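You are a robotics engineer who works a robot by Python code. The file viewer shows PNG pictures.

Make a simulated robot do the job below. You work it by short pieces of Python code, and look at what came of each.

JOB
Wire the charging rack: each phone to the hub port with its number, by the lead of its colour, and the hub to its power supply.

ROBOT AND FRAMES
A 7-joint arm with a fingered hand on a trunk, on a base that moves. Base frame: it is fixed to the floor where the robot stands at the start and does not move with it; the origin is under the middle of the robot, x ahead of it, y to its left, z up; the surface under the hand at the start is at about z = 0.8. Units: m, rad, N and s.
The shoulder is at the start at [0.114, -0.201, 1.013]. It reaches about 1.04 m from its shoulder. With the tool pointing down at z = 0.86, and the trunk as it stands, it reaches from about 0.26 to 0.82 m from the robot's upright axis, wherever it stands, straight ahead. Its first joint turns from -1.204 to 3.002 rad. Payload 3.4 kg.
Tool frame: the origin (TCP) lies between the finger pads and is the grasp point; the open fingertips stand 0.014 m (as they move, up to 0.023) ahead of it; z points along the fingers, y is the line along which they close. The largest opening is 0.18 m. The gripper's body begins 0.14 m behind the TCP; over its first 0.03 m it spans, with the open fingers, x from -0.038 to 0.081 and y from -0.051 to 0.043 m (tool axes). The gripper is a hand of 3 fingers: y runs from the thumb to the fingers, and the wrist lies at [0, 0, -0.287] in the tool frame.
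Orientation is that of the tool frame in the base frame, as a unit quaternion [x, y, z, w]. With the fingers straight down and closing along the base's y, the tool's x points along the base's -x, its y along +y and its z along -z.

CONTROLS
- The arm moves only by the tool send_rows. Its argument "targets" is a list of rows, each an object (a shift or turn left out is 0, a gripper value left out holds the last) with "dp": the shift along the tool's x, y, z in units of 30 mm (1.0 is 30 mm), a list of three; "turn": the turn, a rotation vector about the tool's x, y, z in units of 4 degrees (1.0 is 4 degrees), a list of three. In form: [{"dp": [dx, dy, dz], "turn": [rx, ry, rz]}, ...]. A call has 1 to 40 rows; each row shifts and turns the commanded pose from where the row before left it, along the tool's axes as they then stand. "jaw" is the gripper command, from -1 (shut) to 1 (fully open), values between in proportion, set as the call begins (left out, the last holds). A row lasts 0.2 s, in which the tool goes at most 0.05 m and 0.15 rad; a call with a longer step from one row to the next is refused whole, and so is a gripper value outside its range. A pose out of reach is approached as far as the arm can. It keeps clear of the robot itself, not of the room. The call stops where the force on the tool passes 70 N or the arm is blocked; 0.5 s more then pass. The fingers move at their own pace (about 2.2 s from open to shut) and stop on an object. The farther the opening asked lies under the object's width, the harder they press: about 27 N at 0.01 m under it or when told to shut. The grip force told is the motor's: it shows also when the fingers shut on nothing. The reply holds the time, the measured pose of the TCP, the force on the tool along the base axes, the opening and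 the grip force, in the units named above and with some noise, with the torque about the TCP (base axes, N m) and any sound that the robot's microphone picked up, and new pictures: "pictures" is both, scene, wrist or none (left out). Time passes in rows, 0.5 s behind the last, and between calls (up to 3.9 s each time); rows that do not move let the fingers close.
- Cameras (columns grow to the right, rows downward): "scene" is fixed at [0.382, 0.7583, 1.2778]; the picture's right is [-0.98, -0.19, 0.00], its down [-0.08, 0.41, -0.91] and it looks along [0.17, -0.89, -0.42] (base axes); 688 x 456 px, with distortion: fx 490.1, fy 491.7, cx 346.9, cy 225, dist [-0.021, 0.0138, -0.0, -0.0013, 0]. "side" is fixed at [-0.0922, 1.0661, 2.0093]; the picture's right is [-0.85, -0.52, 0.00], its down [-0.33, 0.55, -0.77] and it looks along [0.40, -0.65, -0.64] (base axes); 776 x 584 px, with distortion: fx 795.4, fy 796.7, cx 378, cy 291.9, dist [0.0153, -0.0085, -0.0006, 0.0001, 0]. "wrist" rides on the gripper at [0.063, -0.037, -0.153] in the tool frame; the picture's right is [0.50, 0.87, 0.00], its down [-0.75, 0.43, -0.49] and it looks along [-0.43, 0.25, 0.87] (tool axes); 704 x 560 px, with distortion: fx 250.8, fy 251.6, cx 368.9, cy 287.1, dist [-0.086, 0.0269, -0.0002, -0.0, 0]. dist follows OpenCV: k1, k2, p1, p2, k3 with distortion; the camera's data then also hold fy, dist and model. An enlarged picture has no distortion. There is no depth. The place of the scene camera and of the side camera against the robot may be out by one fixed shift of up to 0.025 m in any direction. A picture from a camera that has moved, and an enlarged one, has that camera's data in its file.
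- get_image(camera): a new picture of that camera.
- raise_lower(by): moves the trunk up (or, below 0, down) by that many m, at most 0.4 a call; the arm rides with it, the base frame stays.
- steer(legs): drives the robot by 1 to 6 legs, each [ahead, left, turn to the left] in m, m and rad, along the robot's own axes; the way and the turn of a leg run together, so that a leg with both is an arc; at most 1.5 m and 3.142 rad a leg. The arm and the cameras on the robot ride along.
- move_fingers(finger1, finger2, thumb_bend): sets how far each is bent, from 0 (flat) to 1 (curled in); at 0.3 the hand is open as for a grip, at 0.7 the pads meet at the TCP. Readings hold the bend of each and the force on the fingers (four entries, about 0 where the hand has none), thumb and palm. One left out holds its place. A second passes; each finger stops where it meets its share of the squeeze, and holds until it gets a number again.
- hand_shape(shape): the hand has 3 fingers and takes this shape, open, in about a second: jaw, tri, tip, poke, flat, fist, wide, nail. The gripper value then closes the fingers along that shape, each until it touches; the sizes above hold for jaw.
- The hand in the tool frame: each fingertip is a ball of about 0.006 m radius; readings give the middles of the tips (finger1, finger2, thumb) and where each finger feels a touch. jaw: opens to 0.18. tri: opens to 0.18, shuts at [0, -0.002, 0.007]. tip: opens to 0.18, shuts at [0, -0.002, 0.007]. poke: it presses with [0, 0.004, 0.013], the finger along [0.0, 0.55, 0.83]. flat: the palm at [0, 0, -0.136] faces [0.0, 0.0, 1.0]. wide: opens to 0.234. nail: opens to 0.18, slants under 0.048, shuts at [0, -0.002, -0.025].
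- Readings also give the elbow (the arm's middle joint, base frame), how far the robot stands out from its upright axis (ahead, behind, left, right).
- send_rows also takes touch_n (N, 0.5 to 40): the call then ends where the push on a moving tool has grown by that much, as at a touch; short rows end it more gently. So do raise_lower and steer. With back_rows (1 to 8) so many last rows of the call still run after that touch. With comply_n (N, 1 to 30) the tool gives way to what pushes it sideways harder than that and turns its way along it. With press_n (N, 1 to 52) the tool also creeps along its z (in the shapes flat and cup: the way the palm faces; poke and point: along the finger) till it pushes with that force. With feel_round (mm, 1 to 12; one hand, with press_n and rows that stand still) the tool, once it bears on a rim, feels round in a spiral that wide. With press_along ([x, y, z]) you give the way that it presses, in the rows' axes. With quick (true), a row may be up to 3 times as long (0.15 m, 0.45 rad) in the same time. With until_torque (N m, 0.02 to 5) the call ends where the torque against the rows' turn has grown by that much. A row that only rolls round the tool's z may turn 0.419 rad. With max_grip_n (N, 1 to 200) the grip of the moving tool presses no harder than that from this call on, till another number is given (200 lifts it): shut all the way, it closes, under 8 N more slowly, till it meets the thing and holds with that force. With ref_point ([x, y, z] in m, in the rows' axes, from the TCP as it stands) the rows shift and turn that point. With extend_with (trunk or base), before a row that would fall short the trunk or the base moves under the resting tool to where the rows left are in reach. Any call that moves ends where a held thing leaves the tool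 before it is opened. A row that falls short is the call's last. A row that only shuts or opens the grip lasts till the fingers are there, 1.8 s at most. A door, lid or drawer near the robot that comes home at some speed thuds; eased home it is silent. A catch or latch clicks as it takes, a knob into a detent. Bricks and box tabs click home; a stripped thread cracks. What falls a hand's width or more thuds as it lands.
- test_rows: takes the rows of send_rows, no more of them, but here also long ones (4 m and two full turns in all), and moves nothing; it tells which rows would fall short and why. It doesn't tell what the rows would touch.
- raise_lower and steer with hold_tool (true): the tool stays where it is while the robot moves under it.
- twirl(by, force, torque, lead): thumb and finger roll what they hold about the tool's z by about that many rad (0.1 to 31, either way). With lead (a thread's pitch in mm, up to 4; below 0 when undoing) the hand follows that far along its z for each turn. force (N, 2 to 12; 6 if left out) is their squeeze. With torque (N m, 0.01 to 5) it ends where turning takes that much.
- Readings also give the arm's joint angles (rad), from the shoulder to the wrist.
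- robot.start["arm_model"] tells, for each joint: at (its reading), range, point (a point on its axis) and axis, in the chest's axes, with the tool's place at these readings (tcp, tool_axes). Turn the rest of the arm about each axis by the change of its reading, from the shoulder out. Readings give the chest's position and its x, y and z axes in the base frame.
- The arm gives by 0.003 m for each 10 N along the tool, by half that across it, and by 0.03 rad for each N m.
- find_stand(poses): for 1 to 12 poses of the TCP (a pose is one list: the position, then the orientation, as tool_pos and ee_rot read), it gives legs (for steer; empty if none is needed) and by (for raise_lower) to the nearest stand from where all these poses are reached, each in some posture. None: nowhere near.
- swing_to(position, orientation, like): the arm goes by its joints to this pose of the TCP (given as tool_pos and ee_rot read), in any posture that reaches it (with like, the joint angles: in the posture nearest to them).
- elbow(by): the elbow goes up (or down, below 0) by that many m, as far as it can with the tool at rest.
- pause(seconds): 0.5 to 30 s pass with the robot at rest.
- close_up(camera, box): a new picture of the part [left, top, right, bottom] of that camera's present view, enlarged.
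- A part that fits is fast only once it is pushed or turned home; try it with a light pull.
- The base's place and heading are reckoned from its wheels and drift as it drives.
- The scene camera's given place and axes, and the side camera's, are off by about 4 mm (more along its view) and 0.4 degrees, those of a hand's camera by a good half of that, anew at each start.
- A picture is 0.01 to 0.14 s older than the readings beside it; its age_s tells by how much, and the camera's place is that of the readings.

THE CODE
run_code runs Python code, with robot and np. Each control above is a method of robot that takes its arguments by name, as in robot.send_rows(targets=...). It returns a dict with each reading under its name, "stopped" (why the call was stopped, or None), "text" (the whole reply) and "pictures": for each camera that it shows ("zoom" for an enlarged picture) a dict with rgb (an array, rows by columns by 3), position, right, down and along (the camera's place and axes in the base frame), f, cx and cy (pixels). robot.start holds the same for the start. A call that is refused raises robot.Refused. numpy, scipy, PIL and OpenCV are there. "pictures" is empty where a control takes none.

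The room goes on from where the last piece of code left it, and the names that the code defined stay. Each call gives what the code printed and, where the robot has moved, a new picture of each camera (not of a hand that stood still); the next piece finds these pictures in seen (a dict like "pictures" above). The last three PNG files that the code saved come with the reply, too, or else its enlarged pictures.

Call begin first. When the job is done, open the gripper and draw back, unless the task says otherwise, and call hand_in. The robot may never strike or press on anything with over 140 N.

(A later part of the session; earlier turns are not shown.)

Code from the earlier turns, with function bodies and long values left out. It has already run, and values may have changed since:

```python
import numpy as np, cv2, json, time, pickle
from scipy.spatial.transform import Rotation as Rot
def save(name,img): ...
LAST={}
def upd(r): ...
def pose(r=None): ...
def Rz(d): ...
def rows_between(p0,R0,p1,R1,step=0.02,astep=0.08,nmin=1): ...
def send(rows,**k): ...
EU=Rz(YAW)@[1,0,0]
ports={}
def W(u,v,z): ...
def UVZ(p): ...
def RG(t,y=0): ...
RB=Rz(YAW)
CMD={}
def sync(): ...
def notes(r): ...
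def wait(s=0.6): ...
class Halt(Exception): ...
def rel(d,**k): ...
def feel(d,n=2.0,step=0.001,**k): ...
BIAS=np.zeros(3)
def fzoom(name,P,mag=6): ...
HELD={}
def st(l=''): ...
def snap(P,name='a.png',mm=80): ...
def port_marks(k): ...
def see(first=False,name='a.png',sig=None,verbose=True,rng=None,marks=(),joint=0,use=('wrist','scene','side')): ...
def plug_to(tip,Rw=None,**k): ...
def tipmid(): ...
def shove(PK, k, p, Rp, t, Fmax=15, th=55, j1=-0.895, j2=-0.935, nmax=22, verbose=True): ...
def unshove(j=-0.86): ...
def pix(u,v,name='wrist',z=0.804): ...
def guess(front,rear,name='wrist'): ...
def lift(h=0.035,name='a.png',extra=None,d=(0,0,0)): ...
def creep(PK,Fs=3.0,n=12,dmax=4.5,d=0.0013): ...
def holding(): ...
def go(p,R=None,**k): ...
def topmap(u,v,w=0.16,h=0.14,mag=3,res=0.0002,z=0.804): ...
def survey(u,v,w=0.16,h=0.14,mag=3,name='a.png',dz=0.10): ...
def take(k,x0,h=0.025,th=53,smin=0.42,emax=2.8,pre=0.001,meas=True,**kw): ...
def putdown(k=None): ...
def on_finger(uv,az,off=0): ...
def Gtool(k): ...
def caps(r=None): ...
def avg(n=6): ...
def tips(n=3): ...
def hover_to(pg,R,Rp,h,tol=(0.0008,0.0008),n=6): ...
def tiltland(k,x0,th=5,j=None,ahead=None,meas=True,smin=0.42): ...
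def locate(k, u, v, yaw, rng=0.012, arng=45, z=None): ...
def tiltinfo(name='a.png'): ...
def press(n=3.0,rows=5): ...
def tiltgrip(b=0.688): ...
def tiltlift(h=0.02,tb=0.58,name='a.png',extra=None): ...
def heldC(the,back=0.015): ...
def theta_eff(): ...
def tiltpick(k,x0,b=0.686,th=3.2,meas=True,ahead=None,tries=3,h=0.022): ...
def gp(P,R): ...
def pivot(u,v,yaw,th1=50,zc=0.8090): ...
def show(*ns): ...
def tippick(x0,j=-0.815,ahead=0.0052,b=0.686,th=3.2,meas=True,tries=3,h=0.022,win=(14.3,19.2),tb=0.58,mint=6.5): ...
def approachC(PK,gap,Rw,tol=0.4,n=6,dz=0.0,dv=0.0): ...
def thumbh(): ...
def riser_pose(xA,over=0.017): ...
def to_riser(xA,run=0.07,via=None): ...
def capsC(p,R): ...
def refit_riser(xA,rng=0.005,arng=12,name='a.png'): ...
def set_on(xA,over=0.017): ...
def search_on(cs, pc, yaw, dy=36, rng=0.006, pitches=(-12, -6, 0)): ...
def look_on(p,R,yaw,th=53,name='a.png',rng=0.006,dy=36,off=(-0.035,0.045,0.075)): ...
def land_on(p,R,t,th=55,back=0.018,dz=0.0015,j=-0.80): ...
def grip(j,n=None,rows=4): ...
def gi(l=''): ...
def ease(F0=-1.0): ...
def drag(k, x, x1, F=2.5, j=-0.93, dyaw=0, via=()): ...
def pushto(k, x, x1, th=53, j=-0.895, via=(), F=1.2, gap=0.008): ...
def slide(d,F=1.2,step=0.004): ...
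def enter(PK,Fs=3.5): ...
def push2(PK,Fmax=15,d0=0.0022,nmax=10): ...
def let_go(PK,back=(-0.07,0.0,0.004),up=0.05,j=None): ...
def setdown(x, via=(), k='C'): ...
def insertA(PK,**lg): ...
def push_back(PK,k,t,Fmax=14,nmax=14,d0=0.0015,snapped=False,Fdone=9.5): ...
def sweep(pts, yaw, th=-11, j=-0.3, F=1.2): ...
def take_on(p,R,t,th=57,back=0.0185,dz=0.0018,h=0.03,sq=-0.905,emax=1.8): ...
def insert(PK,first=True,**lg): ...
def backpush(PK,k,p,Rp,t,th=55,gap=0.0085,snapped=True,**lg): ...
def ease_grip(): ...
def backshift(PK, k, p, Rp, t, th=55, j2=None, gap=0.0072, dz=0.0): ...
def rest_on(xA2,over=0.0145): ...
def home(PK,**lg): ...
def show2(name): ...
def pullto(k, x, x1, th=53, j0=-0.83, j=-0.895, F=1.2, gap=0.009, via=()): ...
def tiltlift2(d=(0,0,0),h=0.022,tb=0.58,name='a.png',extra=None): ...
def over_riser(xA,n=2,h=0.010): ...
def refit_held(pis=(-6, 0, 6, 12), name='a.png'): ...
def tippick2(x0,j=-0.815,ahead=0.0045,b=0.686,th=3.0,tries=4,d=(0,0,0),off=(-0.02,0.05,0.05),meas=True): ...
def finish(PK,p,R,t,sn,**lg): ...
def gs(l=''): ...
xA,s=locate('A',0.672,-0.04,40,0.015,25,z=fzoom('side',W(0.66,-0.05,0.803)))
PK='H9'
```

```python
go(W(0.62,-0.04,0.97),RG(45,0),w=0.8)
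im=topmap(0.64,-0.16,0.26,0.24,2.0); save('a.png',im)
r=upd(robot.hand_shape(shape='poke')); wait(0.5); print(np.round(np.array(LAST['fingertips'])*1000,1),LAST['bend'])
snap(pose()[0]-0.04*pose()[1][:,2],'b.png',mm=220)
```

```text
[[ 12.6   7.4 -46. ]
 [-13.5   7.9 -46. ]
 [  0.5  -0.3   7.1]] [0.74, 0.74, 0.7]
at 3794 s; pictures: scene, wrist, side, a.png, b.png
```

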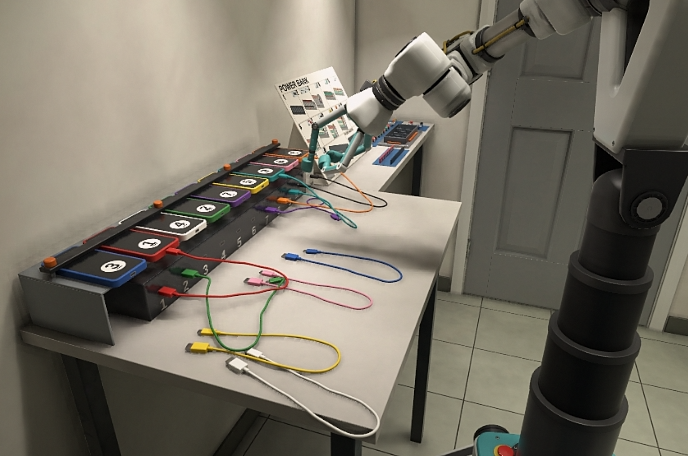

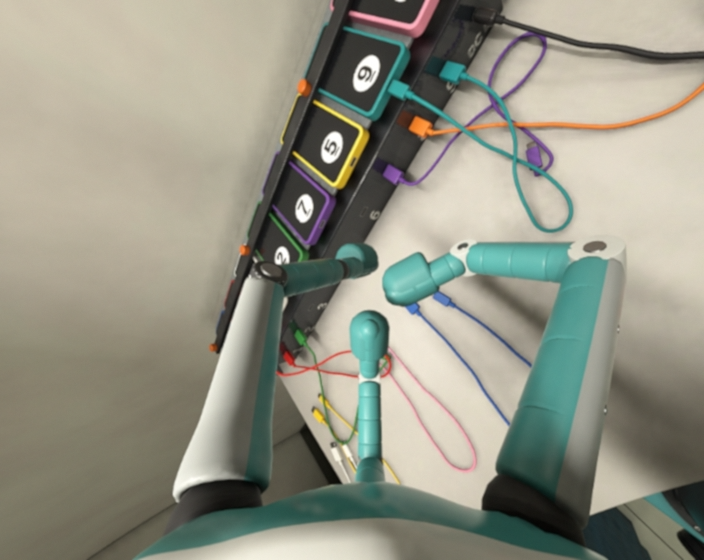

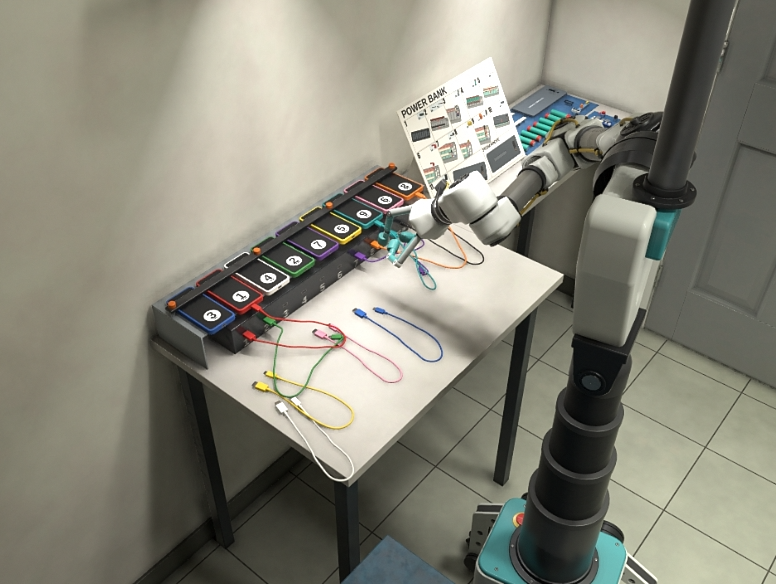

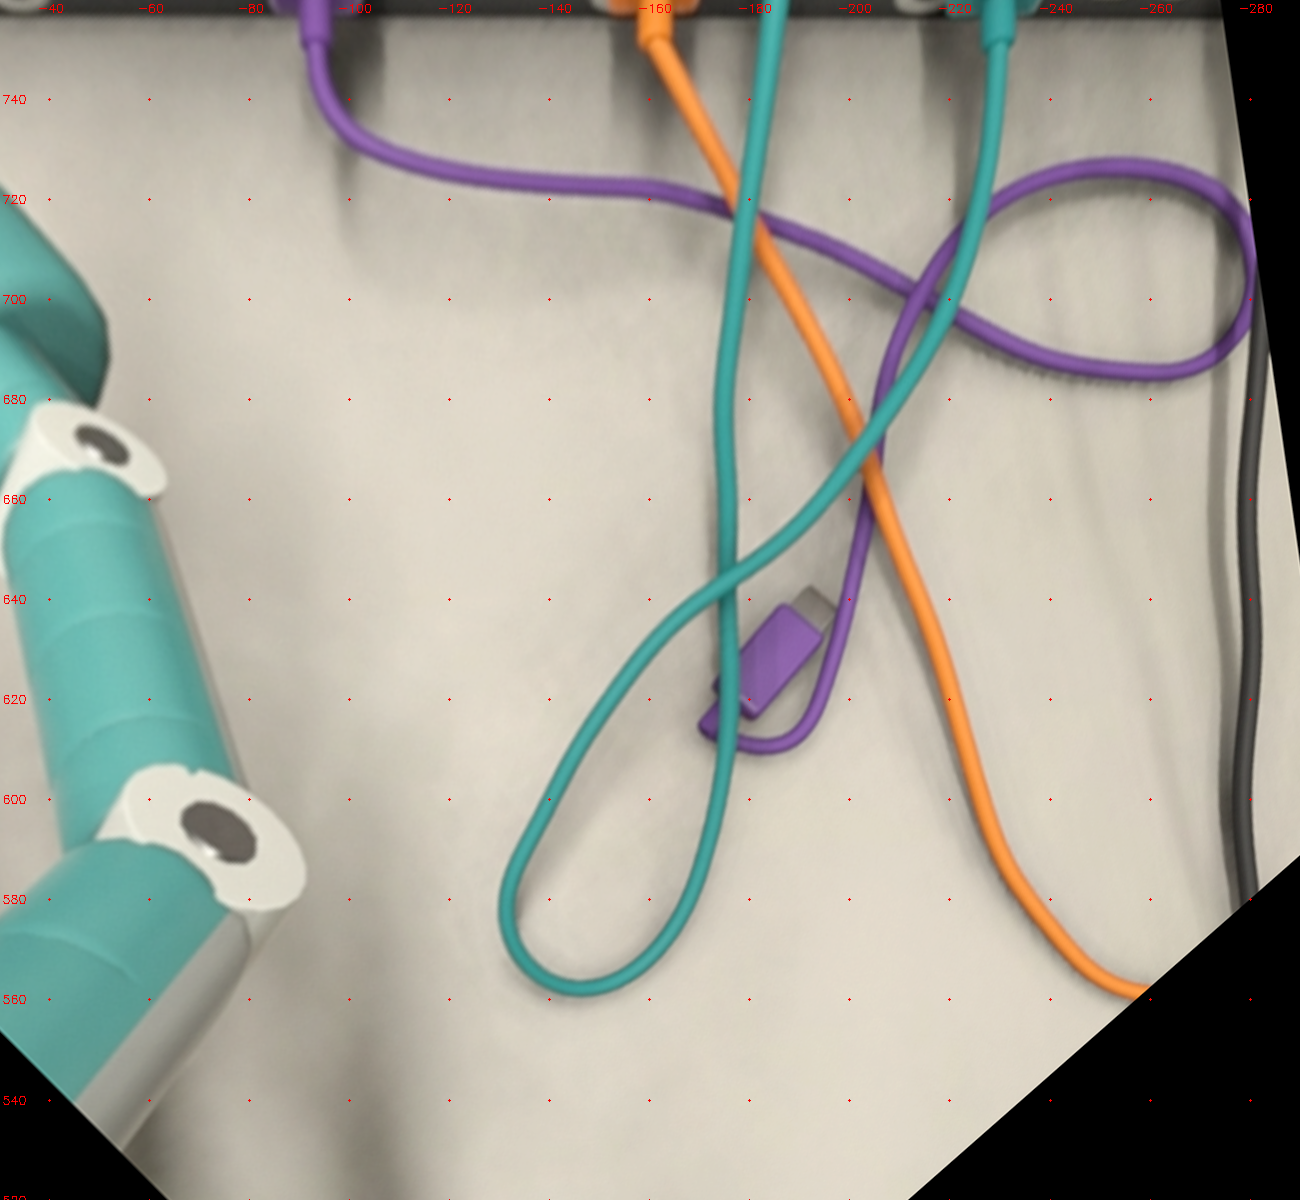

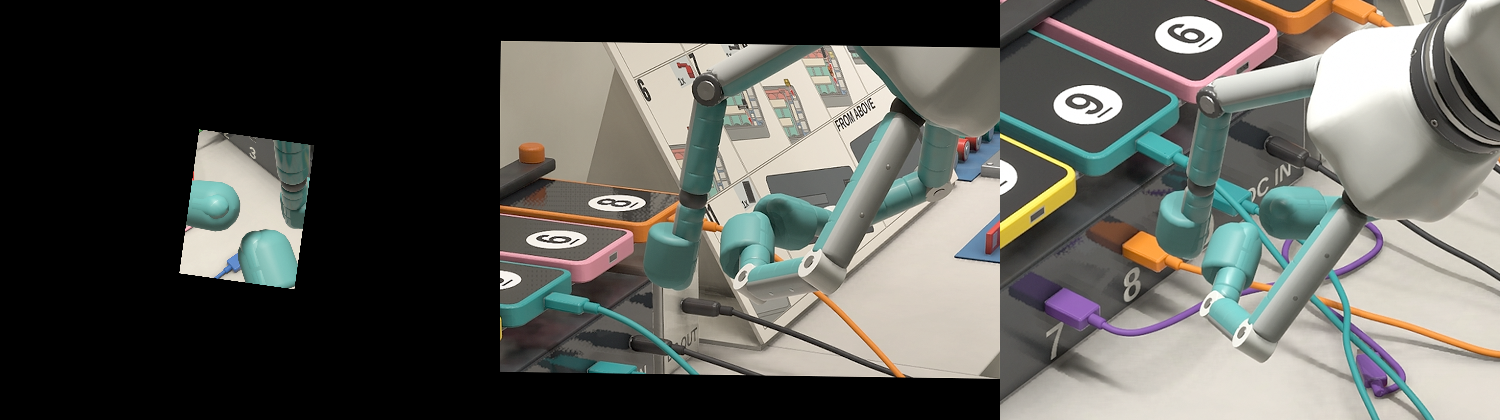

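```python
src='''
PP=np.array([0,0.004,0.013])
def ptg(u,v,yaw,th=30,z=0.7997):
    R=RG(th,yaw); return W(u,v,z)-BIAS-R@PP,R
def poke_down(u,v,yaw,th=30,h0=0.06,land=True):
    HELD.clear()
    if LAST['shape']!='poke': upd(robot.hand_shape(shape='poke')); sync()
    p,R=ptg(u,v,yaw,th); go(p+[0,0,h0],R,step=0.01,w=0,touch_n=5); go(p+[0,0,0.010],R,step=0.004,touch_n=2.5)
    if land: feel([0,0,-0.016],1.3)
    print('  landed',np.round(UVZ(pose()[0]-p)*1000,1)); st('  touch')
def poke_move(pts,th=30,F=1.5,Fmax=4.5,seg=0.03):
    for q in pts:
        pg,R=ptg(q[0],q[1],q[2],th); pa,Ra=CMD['p'].copy(),CMD['R']
        n=max(1,int(np.ceil(np.linalg.norm((pg-pa)[:2])/seg))); ca=pa+Ra@PP; cb=pg+R@PP; rv=Rot.from_matrix(R@Ra.T).as_rotvec()
        for i in range(1,n+1):
            Rn=Rot.from_rotvec(rv*i/n).as_matrix()@Ra; c=ca+(cb-ca)*i/n; pn=c-Rn@PP; pn[2]=CMD['p'][2]
            r=send(rows_between(CMD['p'],CMD['R'],pn,Rn,0.005,0.05),press_n=F,press_along=(CMD['R'].T@[0,0,-1.]).tolist()); notes(r); sync(); CMD['R']=Rn if False else CMD['R']
            Fu=UVZ(LAST['force'])
            if np.hypot(Fu[0],Fu[1])>Fmax: st('  strong pull'); raise Halt('pull')
        print('  at',np.round(UVZ(pose()[0]+BIAS+pose()[1]@PP)*1000,1),'F',np.round(Fu,1))
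def poke_up(d=(0,0),h=0.06):
    rel(W(d[0],d[1],0.004),step=0.003,w=0,soft=True,lrn=False); rel([0,0,h],step=0.008,w=0.3,soft=True)
'''
open('/workdir/lib52.py','w').write(src); exec(src)
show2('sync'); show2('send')
p,R=ptg(0.729,-0.122,-35,30)
go(p+W(-0.03,0.03,0.11),R,step=0.012,w=0); go(p+[0,0,0.055],R,step=0.006,touch_n=3); st()
snap(W(0.729,-0.122,0.84),mm=160)
```

```text
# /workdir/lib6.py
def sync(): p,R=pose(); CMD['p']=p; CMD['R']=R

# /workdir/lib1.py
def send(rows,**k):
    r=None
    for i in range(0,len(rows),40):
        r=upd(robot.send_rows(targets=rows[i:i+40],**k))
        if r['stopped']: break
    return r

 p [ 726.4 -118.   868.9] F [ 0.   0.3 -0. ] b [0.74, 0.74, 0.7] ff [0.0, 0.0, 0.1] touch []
at 3801 s; pictures: scene, wrist, side, a.png
```

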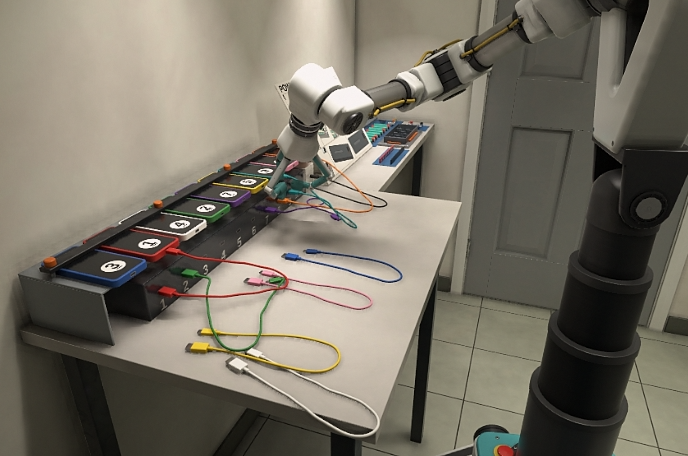

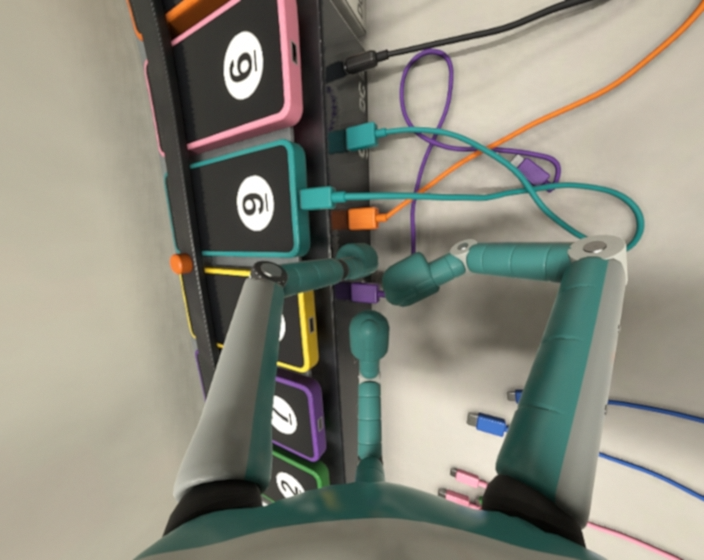

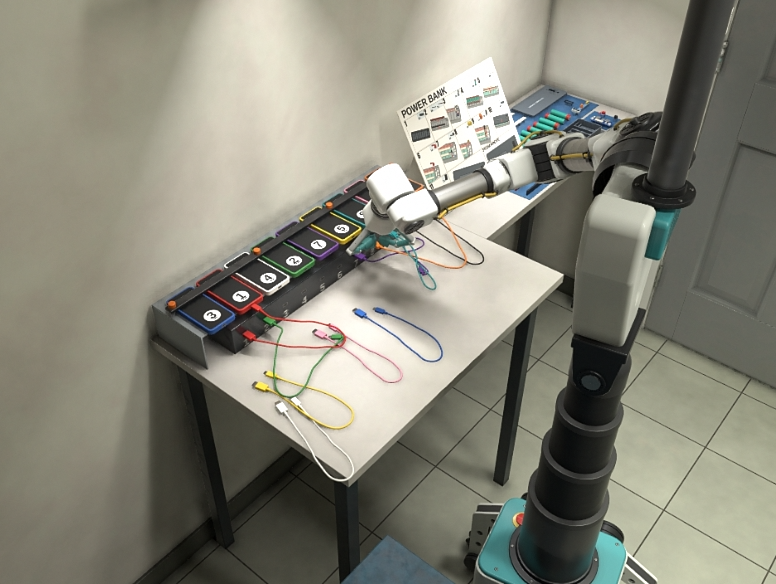

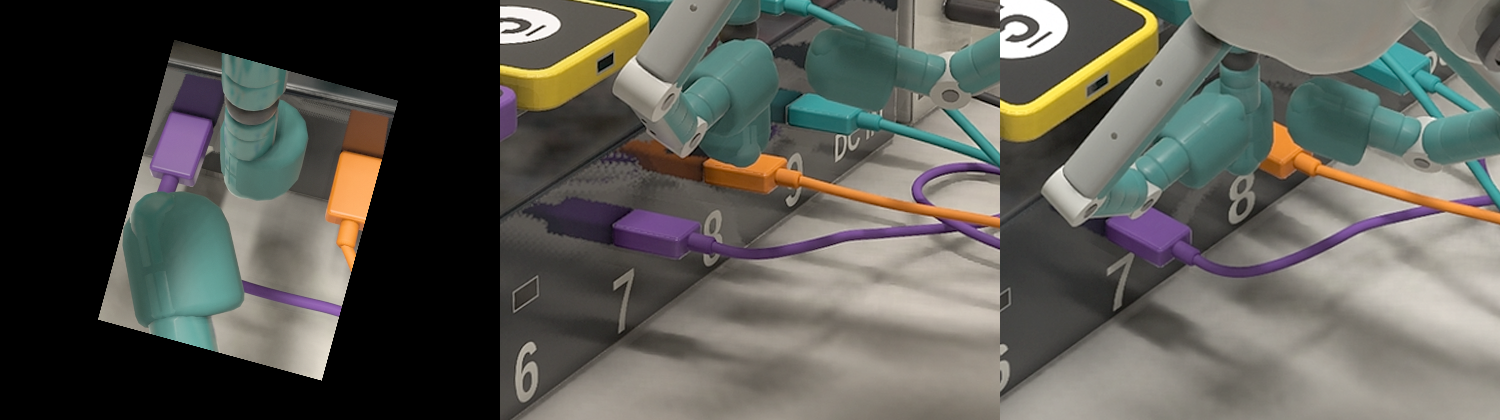

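```python
p,R=ptg(0.726,-0.123,-22,28)
go(p+[0,0,0.055],R,step=0.006,touch_n=3,w=0); s=go(p+[0,0,0.004],R,step=0.003,touch_n=1.8); print(s); st(); print(np.round(UVZ(pose()[0]-p)*1000,1))
snap(W(0.715,-0.122,0.825),mm=140)
```

```text
None
 p [ 724.9 -121.2  816.6] F [-0.1  0.1 -0.2] b [0.74, 0.74, 0.7] ff [0.0, 0.0, 0.1] touch []
[1.3 0.8 3.5]
at 3807 s; pictures: scene, wrist, side, a.png
```

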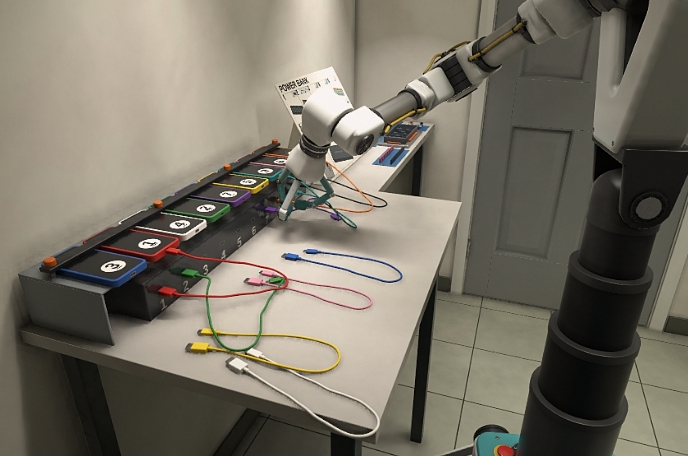

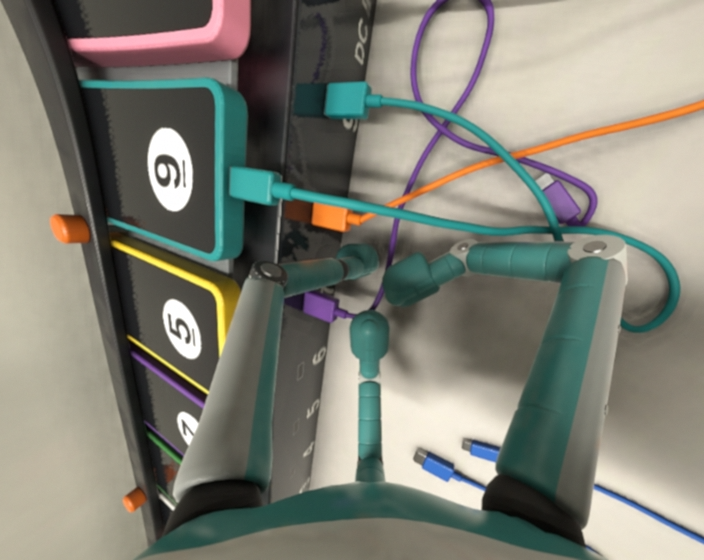

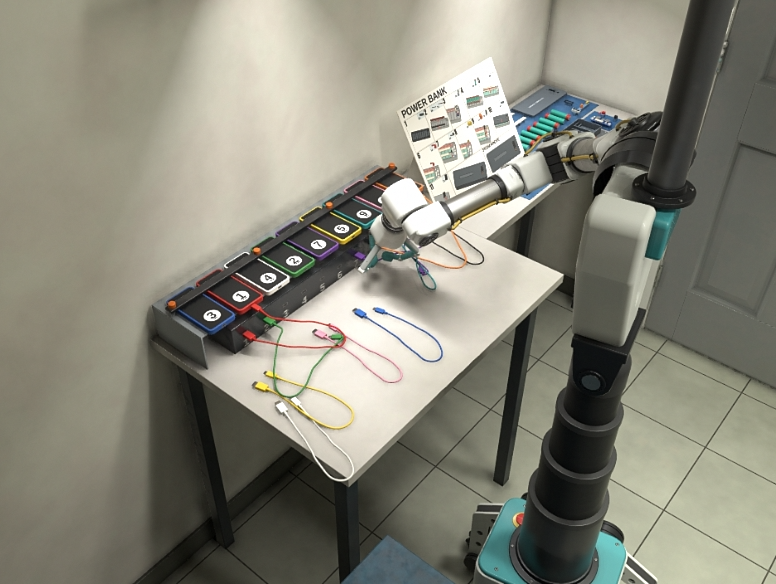

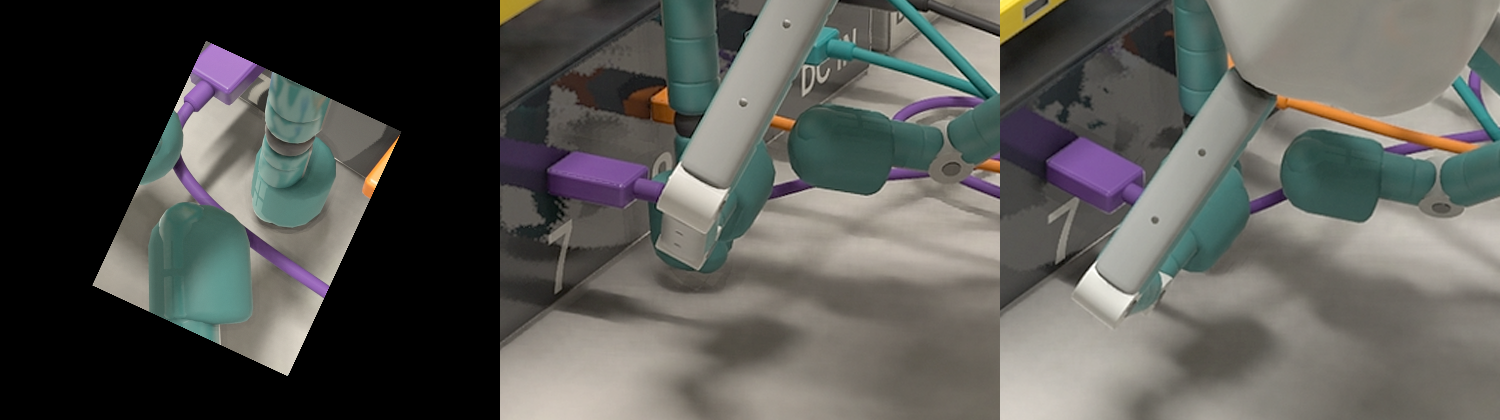

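```python
feel([0,0,-0.008],1.2)
poke_move([(0.70,-0.108,-22),(0.688,-0.07,-15),(0.692,-0.03,0)],th=28)
snap(W(0.69,-0.13,0.81),mm=280)
```

```text
at [ 700.  -106.4  798.4] F [ 2.1 -0.4  2.3]
  at [686.9 -70.  798. ] F [ 0.9 -2.   1.2]
  at [693.8 -30.2 799.2] F [ 0.6 -2.6  2. ]
at 3818 s; pictures: scene, wrist, side, a.png
```

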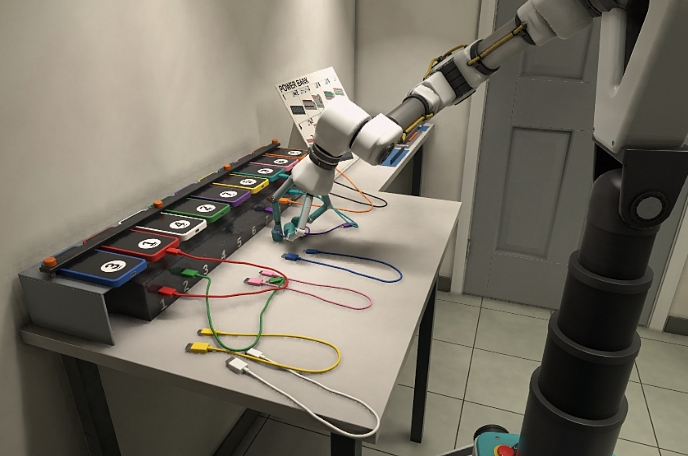

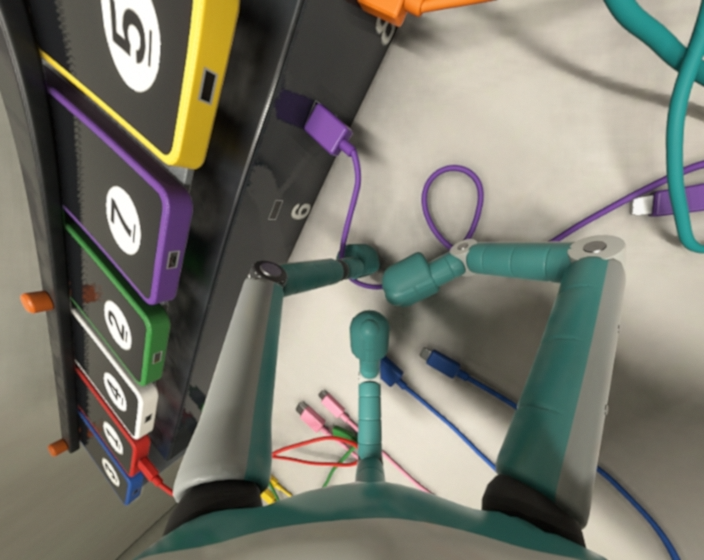

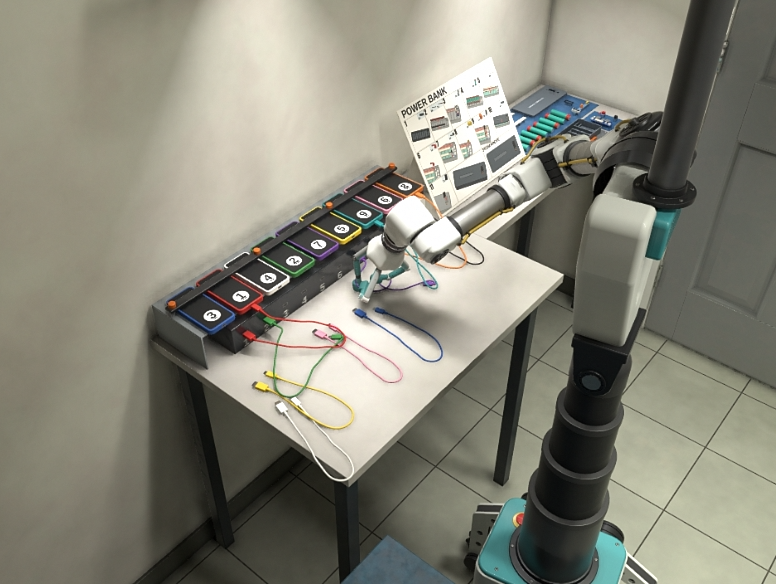

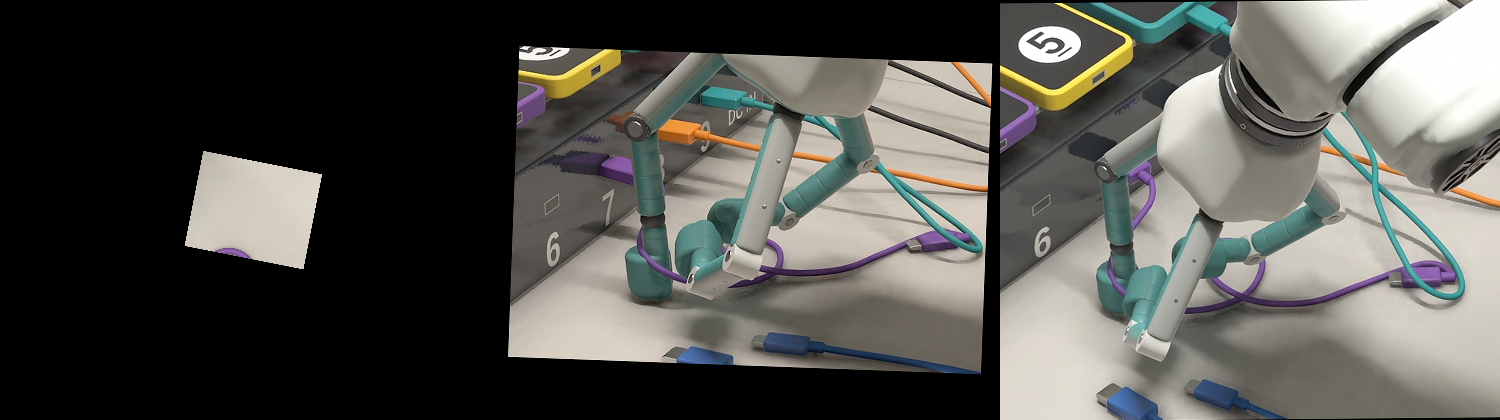

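```python
poke_move([(0.66,-0.035,0),(0.60,-0.045,0),(0.56,-0.05,0)],th=28)
snap(W(0.60,-0.09,0.81),mm=280)
```

```text
at [660.6 -35.  798.7] F [ 2.2 -0.8  1.1]
  at [599.5 -43.7 799.4] F [ 0.8 -0.1  2.3]
  at [561.3 -50.6 799. ] F [ 2.1 -1.4  1.1]
at 3828 s; pictures: scene, wrist, side, a.png
```

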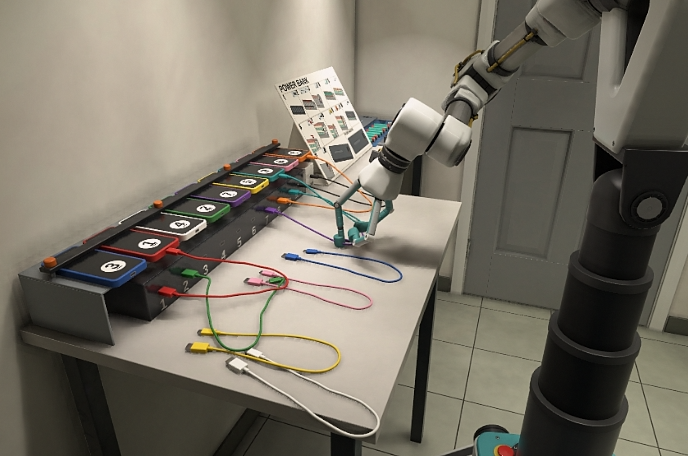

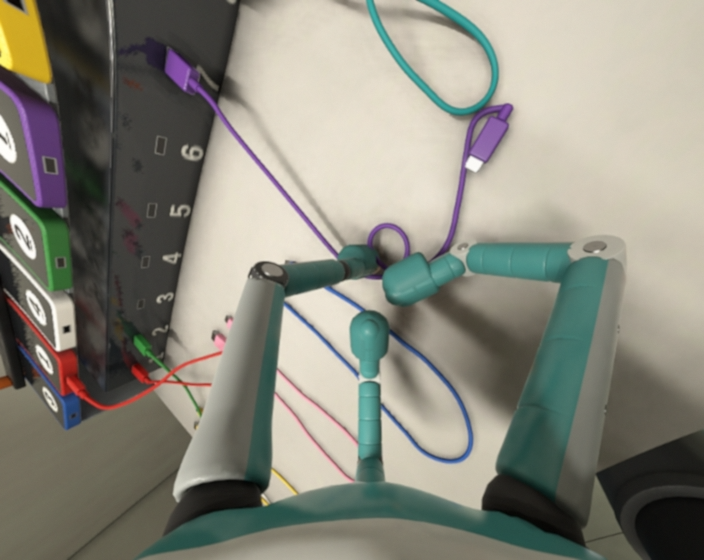

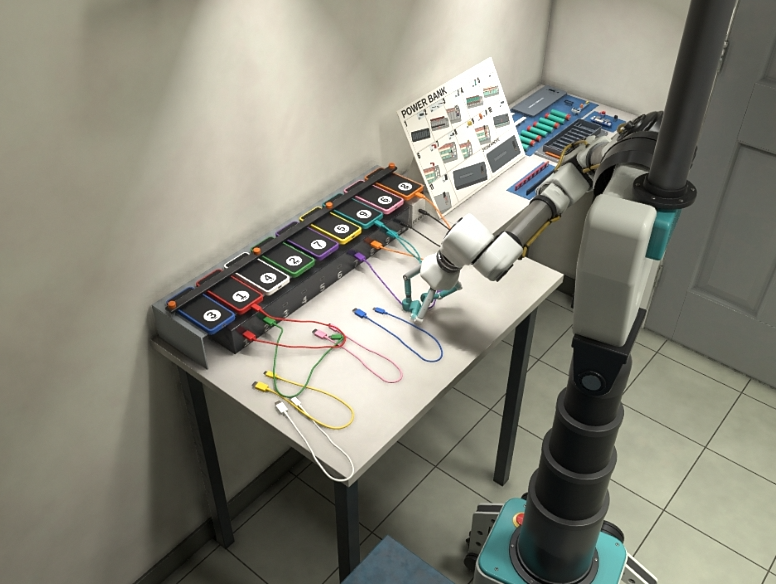

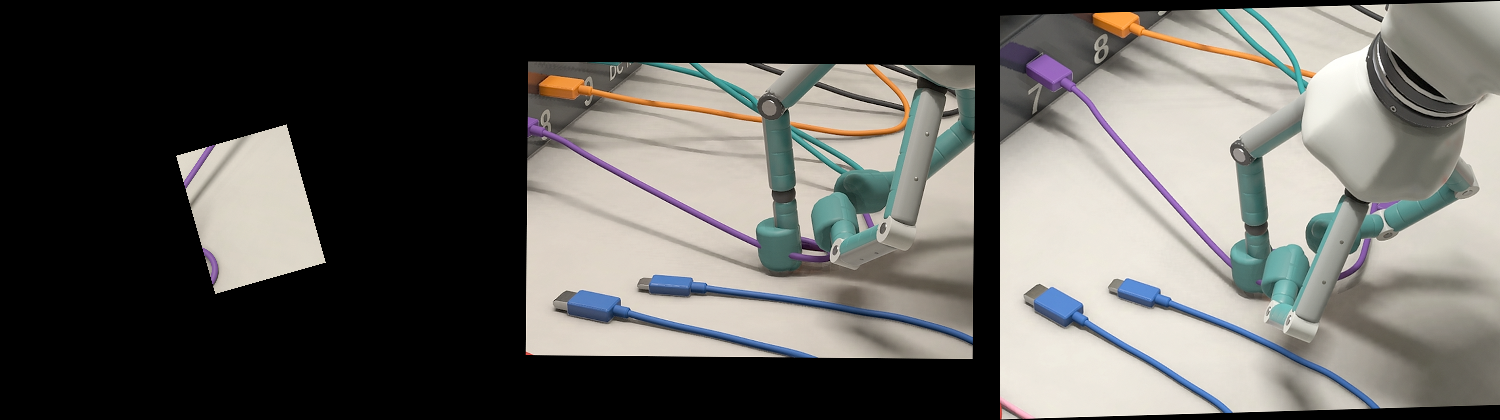

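```python
poke_up((0.008,-0.002),0.07)
go(W(0.56,0.0,0.95),RG(40,0),w=0.6)
im=topmap(0.59,-0.09,0.24,0.26,2.0); save('a.png',im)
```

```text
Traceback (most recent call last):
  File "code298", line 1, in <module>
    poke_up((0.008,-0.002),0.07)
    ~~~~~~~^^^^^^^^^^^^^^^^^^^^^
Refused: 0.3 is not a number from 0.5 to 30
at 3833 s; pictures: scene, wrist, side
```

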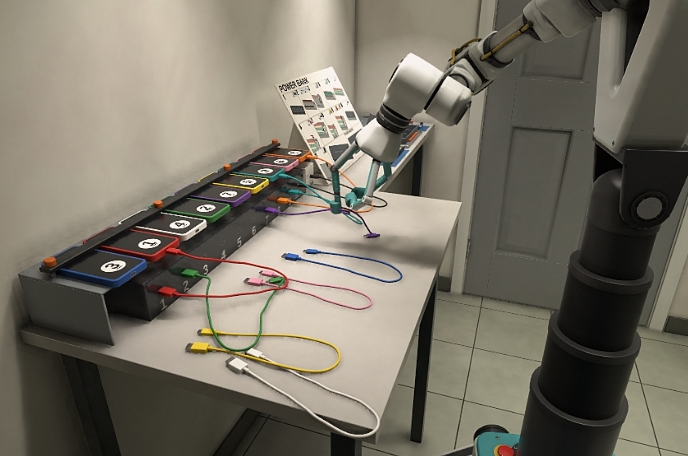

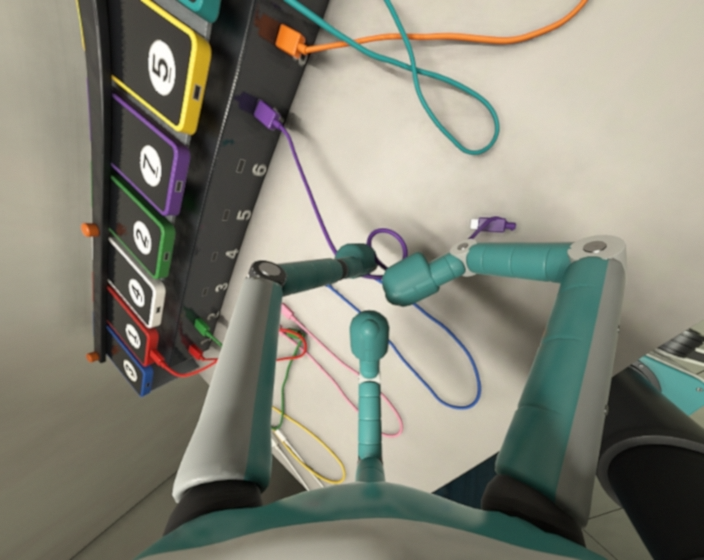

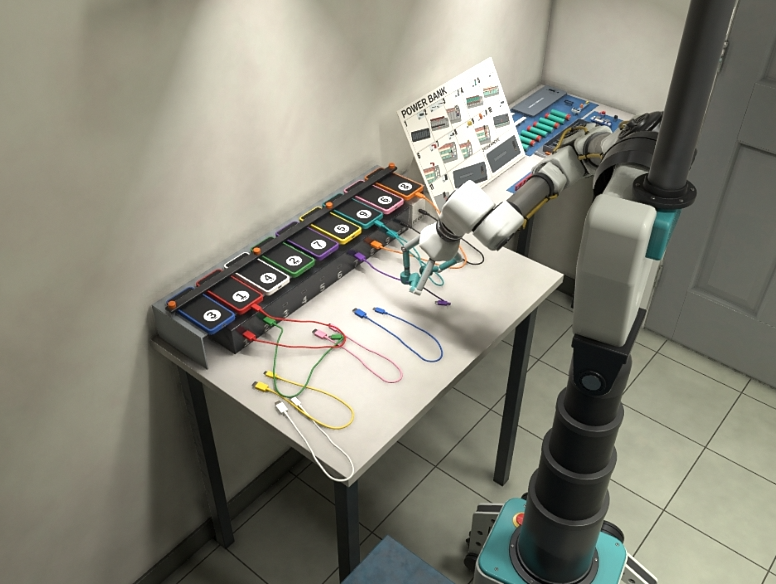

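```python
src=open('/workdir/lib52.py').read().replace('w=0.3','w=0.5'); open('/workdir/lib52.py','w').write(src); exec(src)
sync(); wait(0.5); st(); snap(pose()[0]+BIAS,mm=90)
```

```text
p [563.3 -51.7 886. ] F [0.4 0.1 0.1] b [0.74, 0.74, 0.7] ff [0.0, 0.0, 0.0] touch []
at 3835 s; pictures: scene, wrist, side, a.png
```

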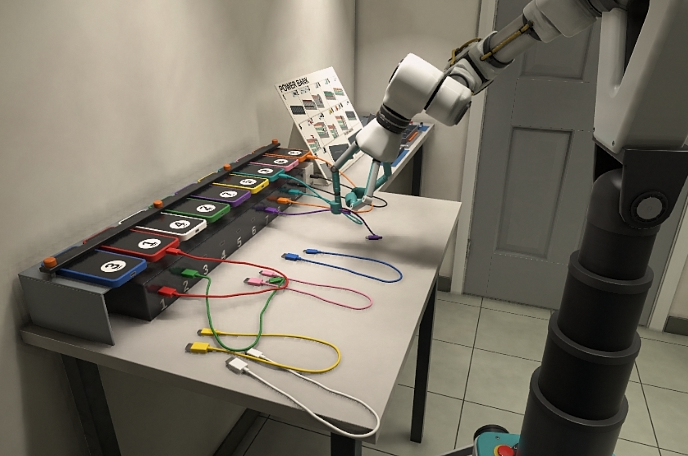

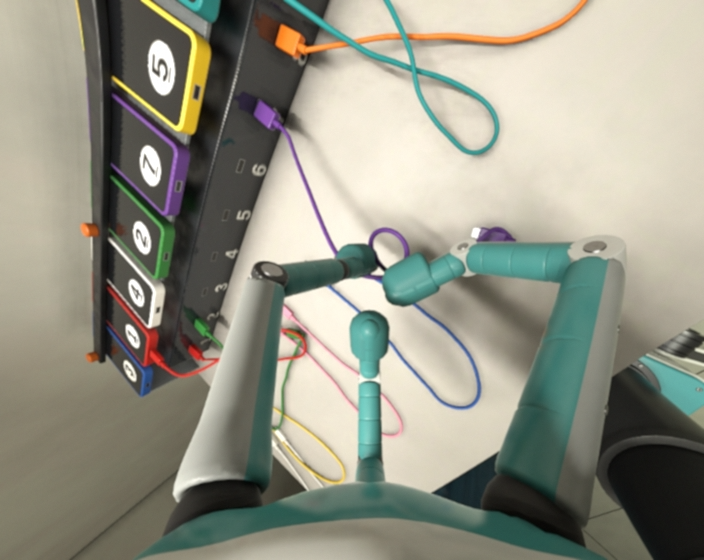

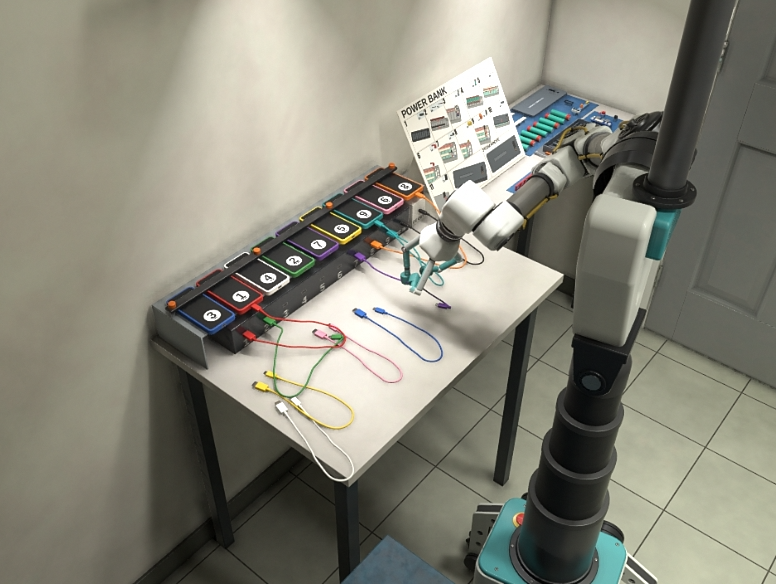

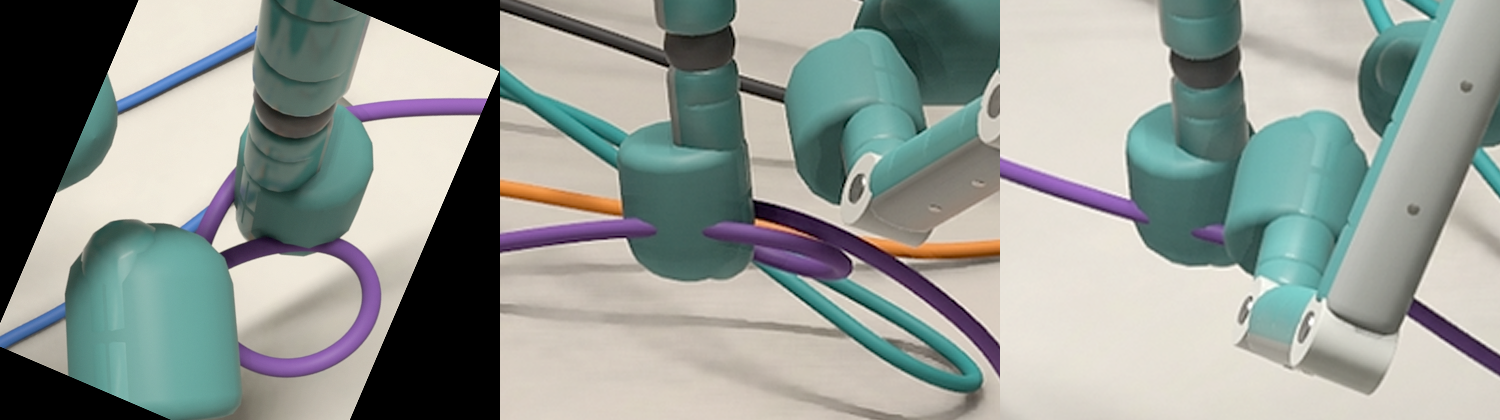

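```python
p,R=ptg(0.575,-0.055,0,28); go(p+[0,0,0.004],R,step=0.005,w=0,touch_n=2.5); feel([0,0,-0.008],1.2)
poke_move([(0.60,-0.07,0),(0.62,-0.09,0)],th=28)
snap(pose()[0]+BIAS+W(-0.03,0,-0.01),mm=220)
```

```text
at [602.7 -71.  800.2] F [-0.1 -0.4  1.6]
  at [619.3 -90.4 798.2] F [-0.8 -0.2  3.4]
at 3844 s; pictures: scene, wrist, side, a.png
```

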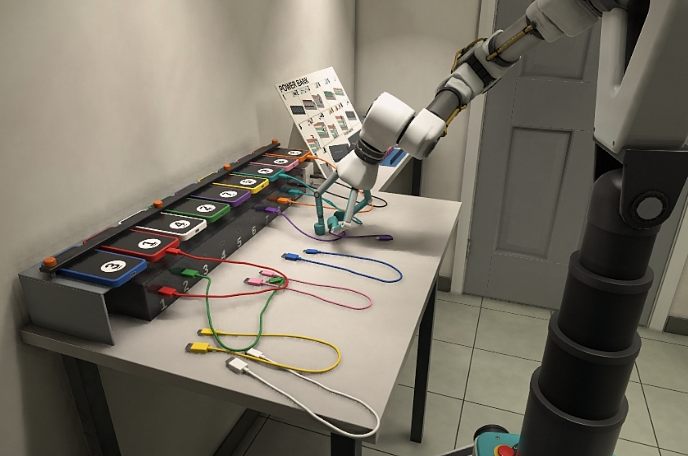

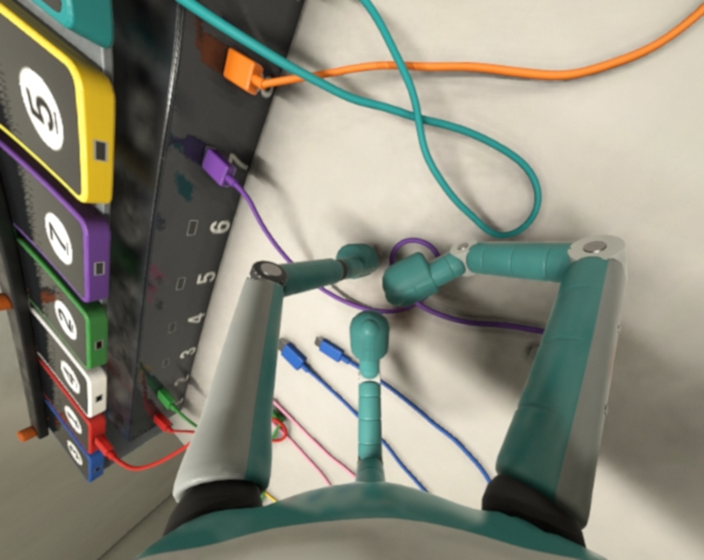

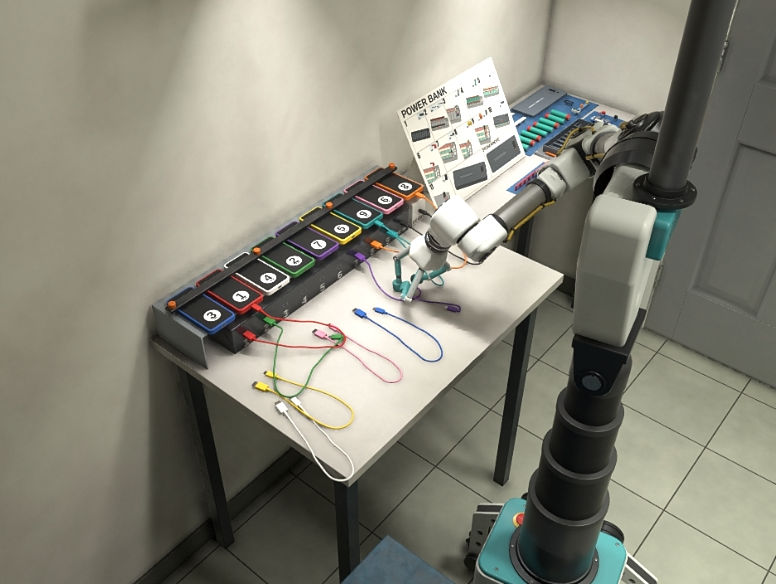

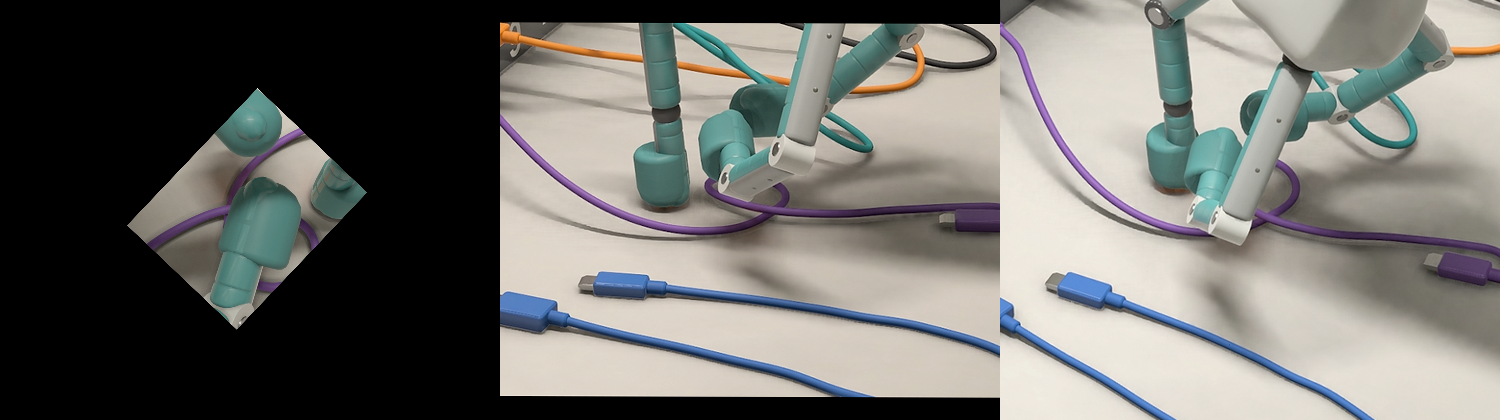

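```python
poke_up((0.003,-0.002),0.06)
upd(robot.hand_shape(shape='jaw')) if False else None
go(W(0.58,0.03,0.95),RG(40,0),w=0.6)
im=topmap(0.56,-0.09,0.24,0.30,2.0); save('a.png',im)
```

```text
at 3851 s; pictures: scene, wrist, side, a.png
```

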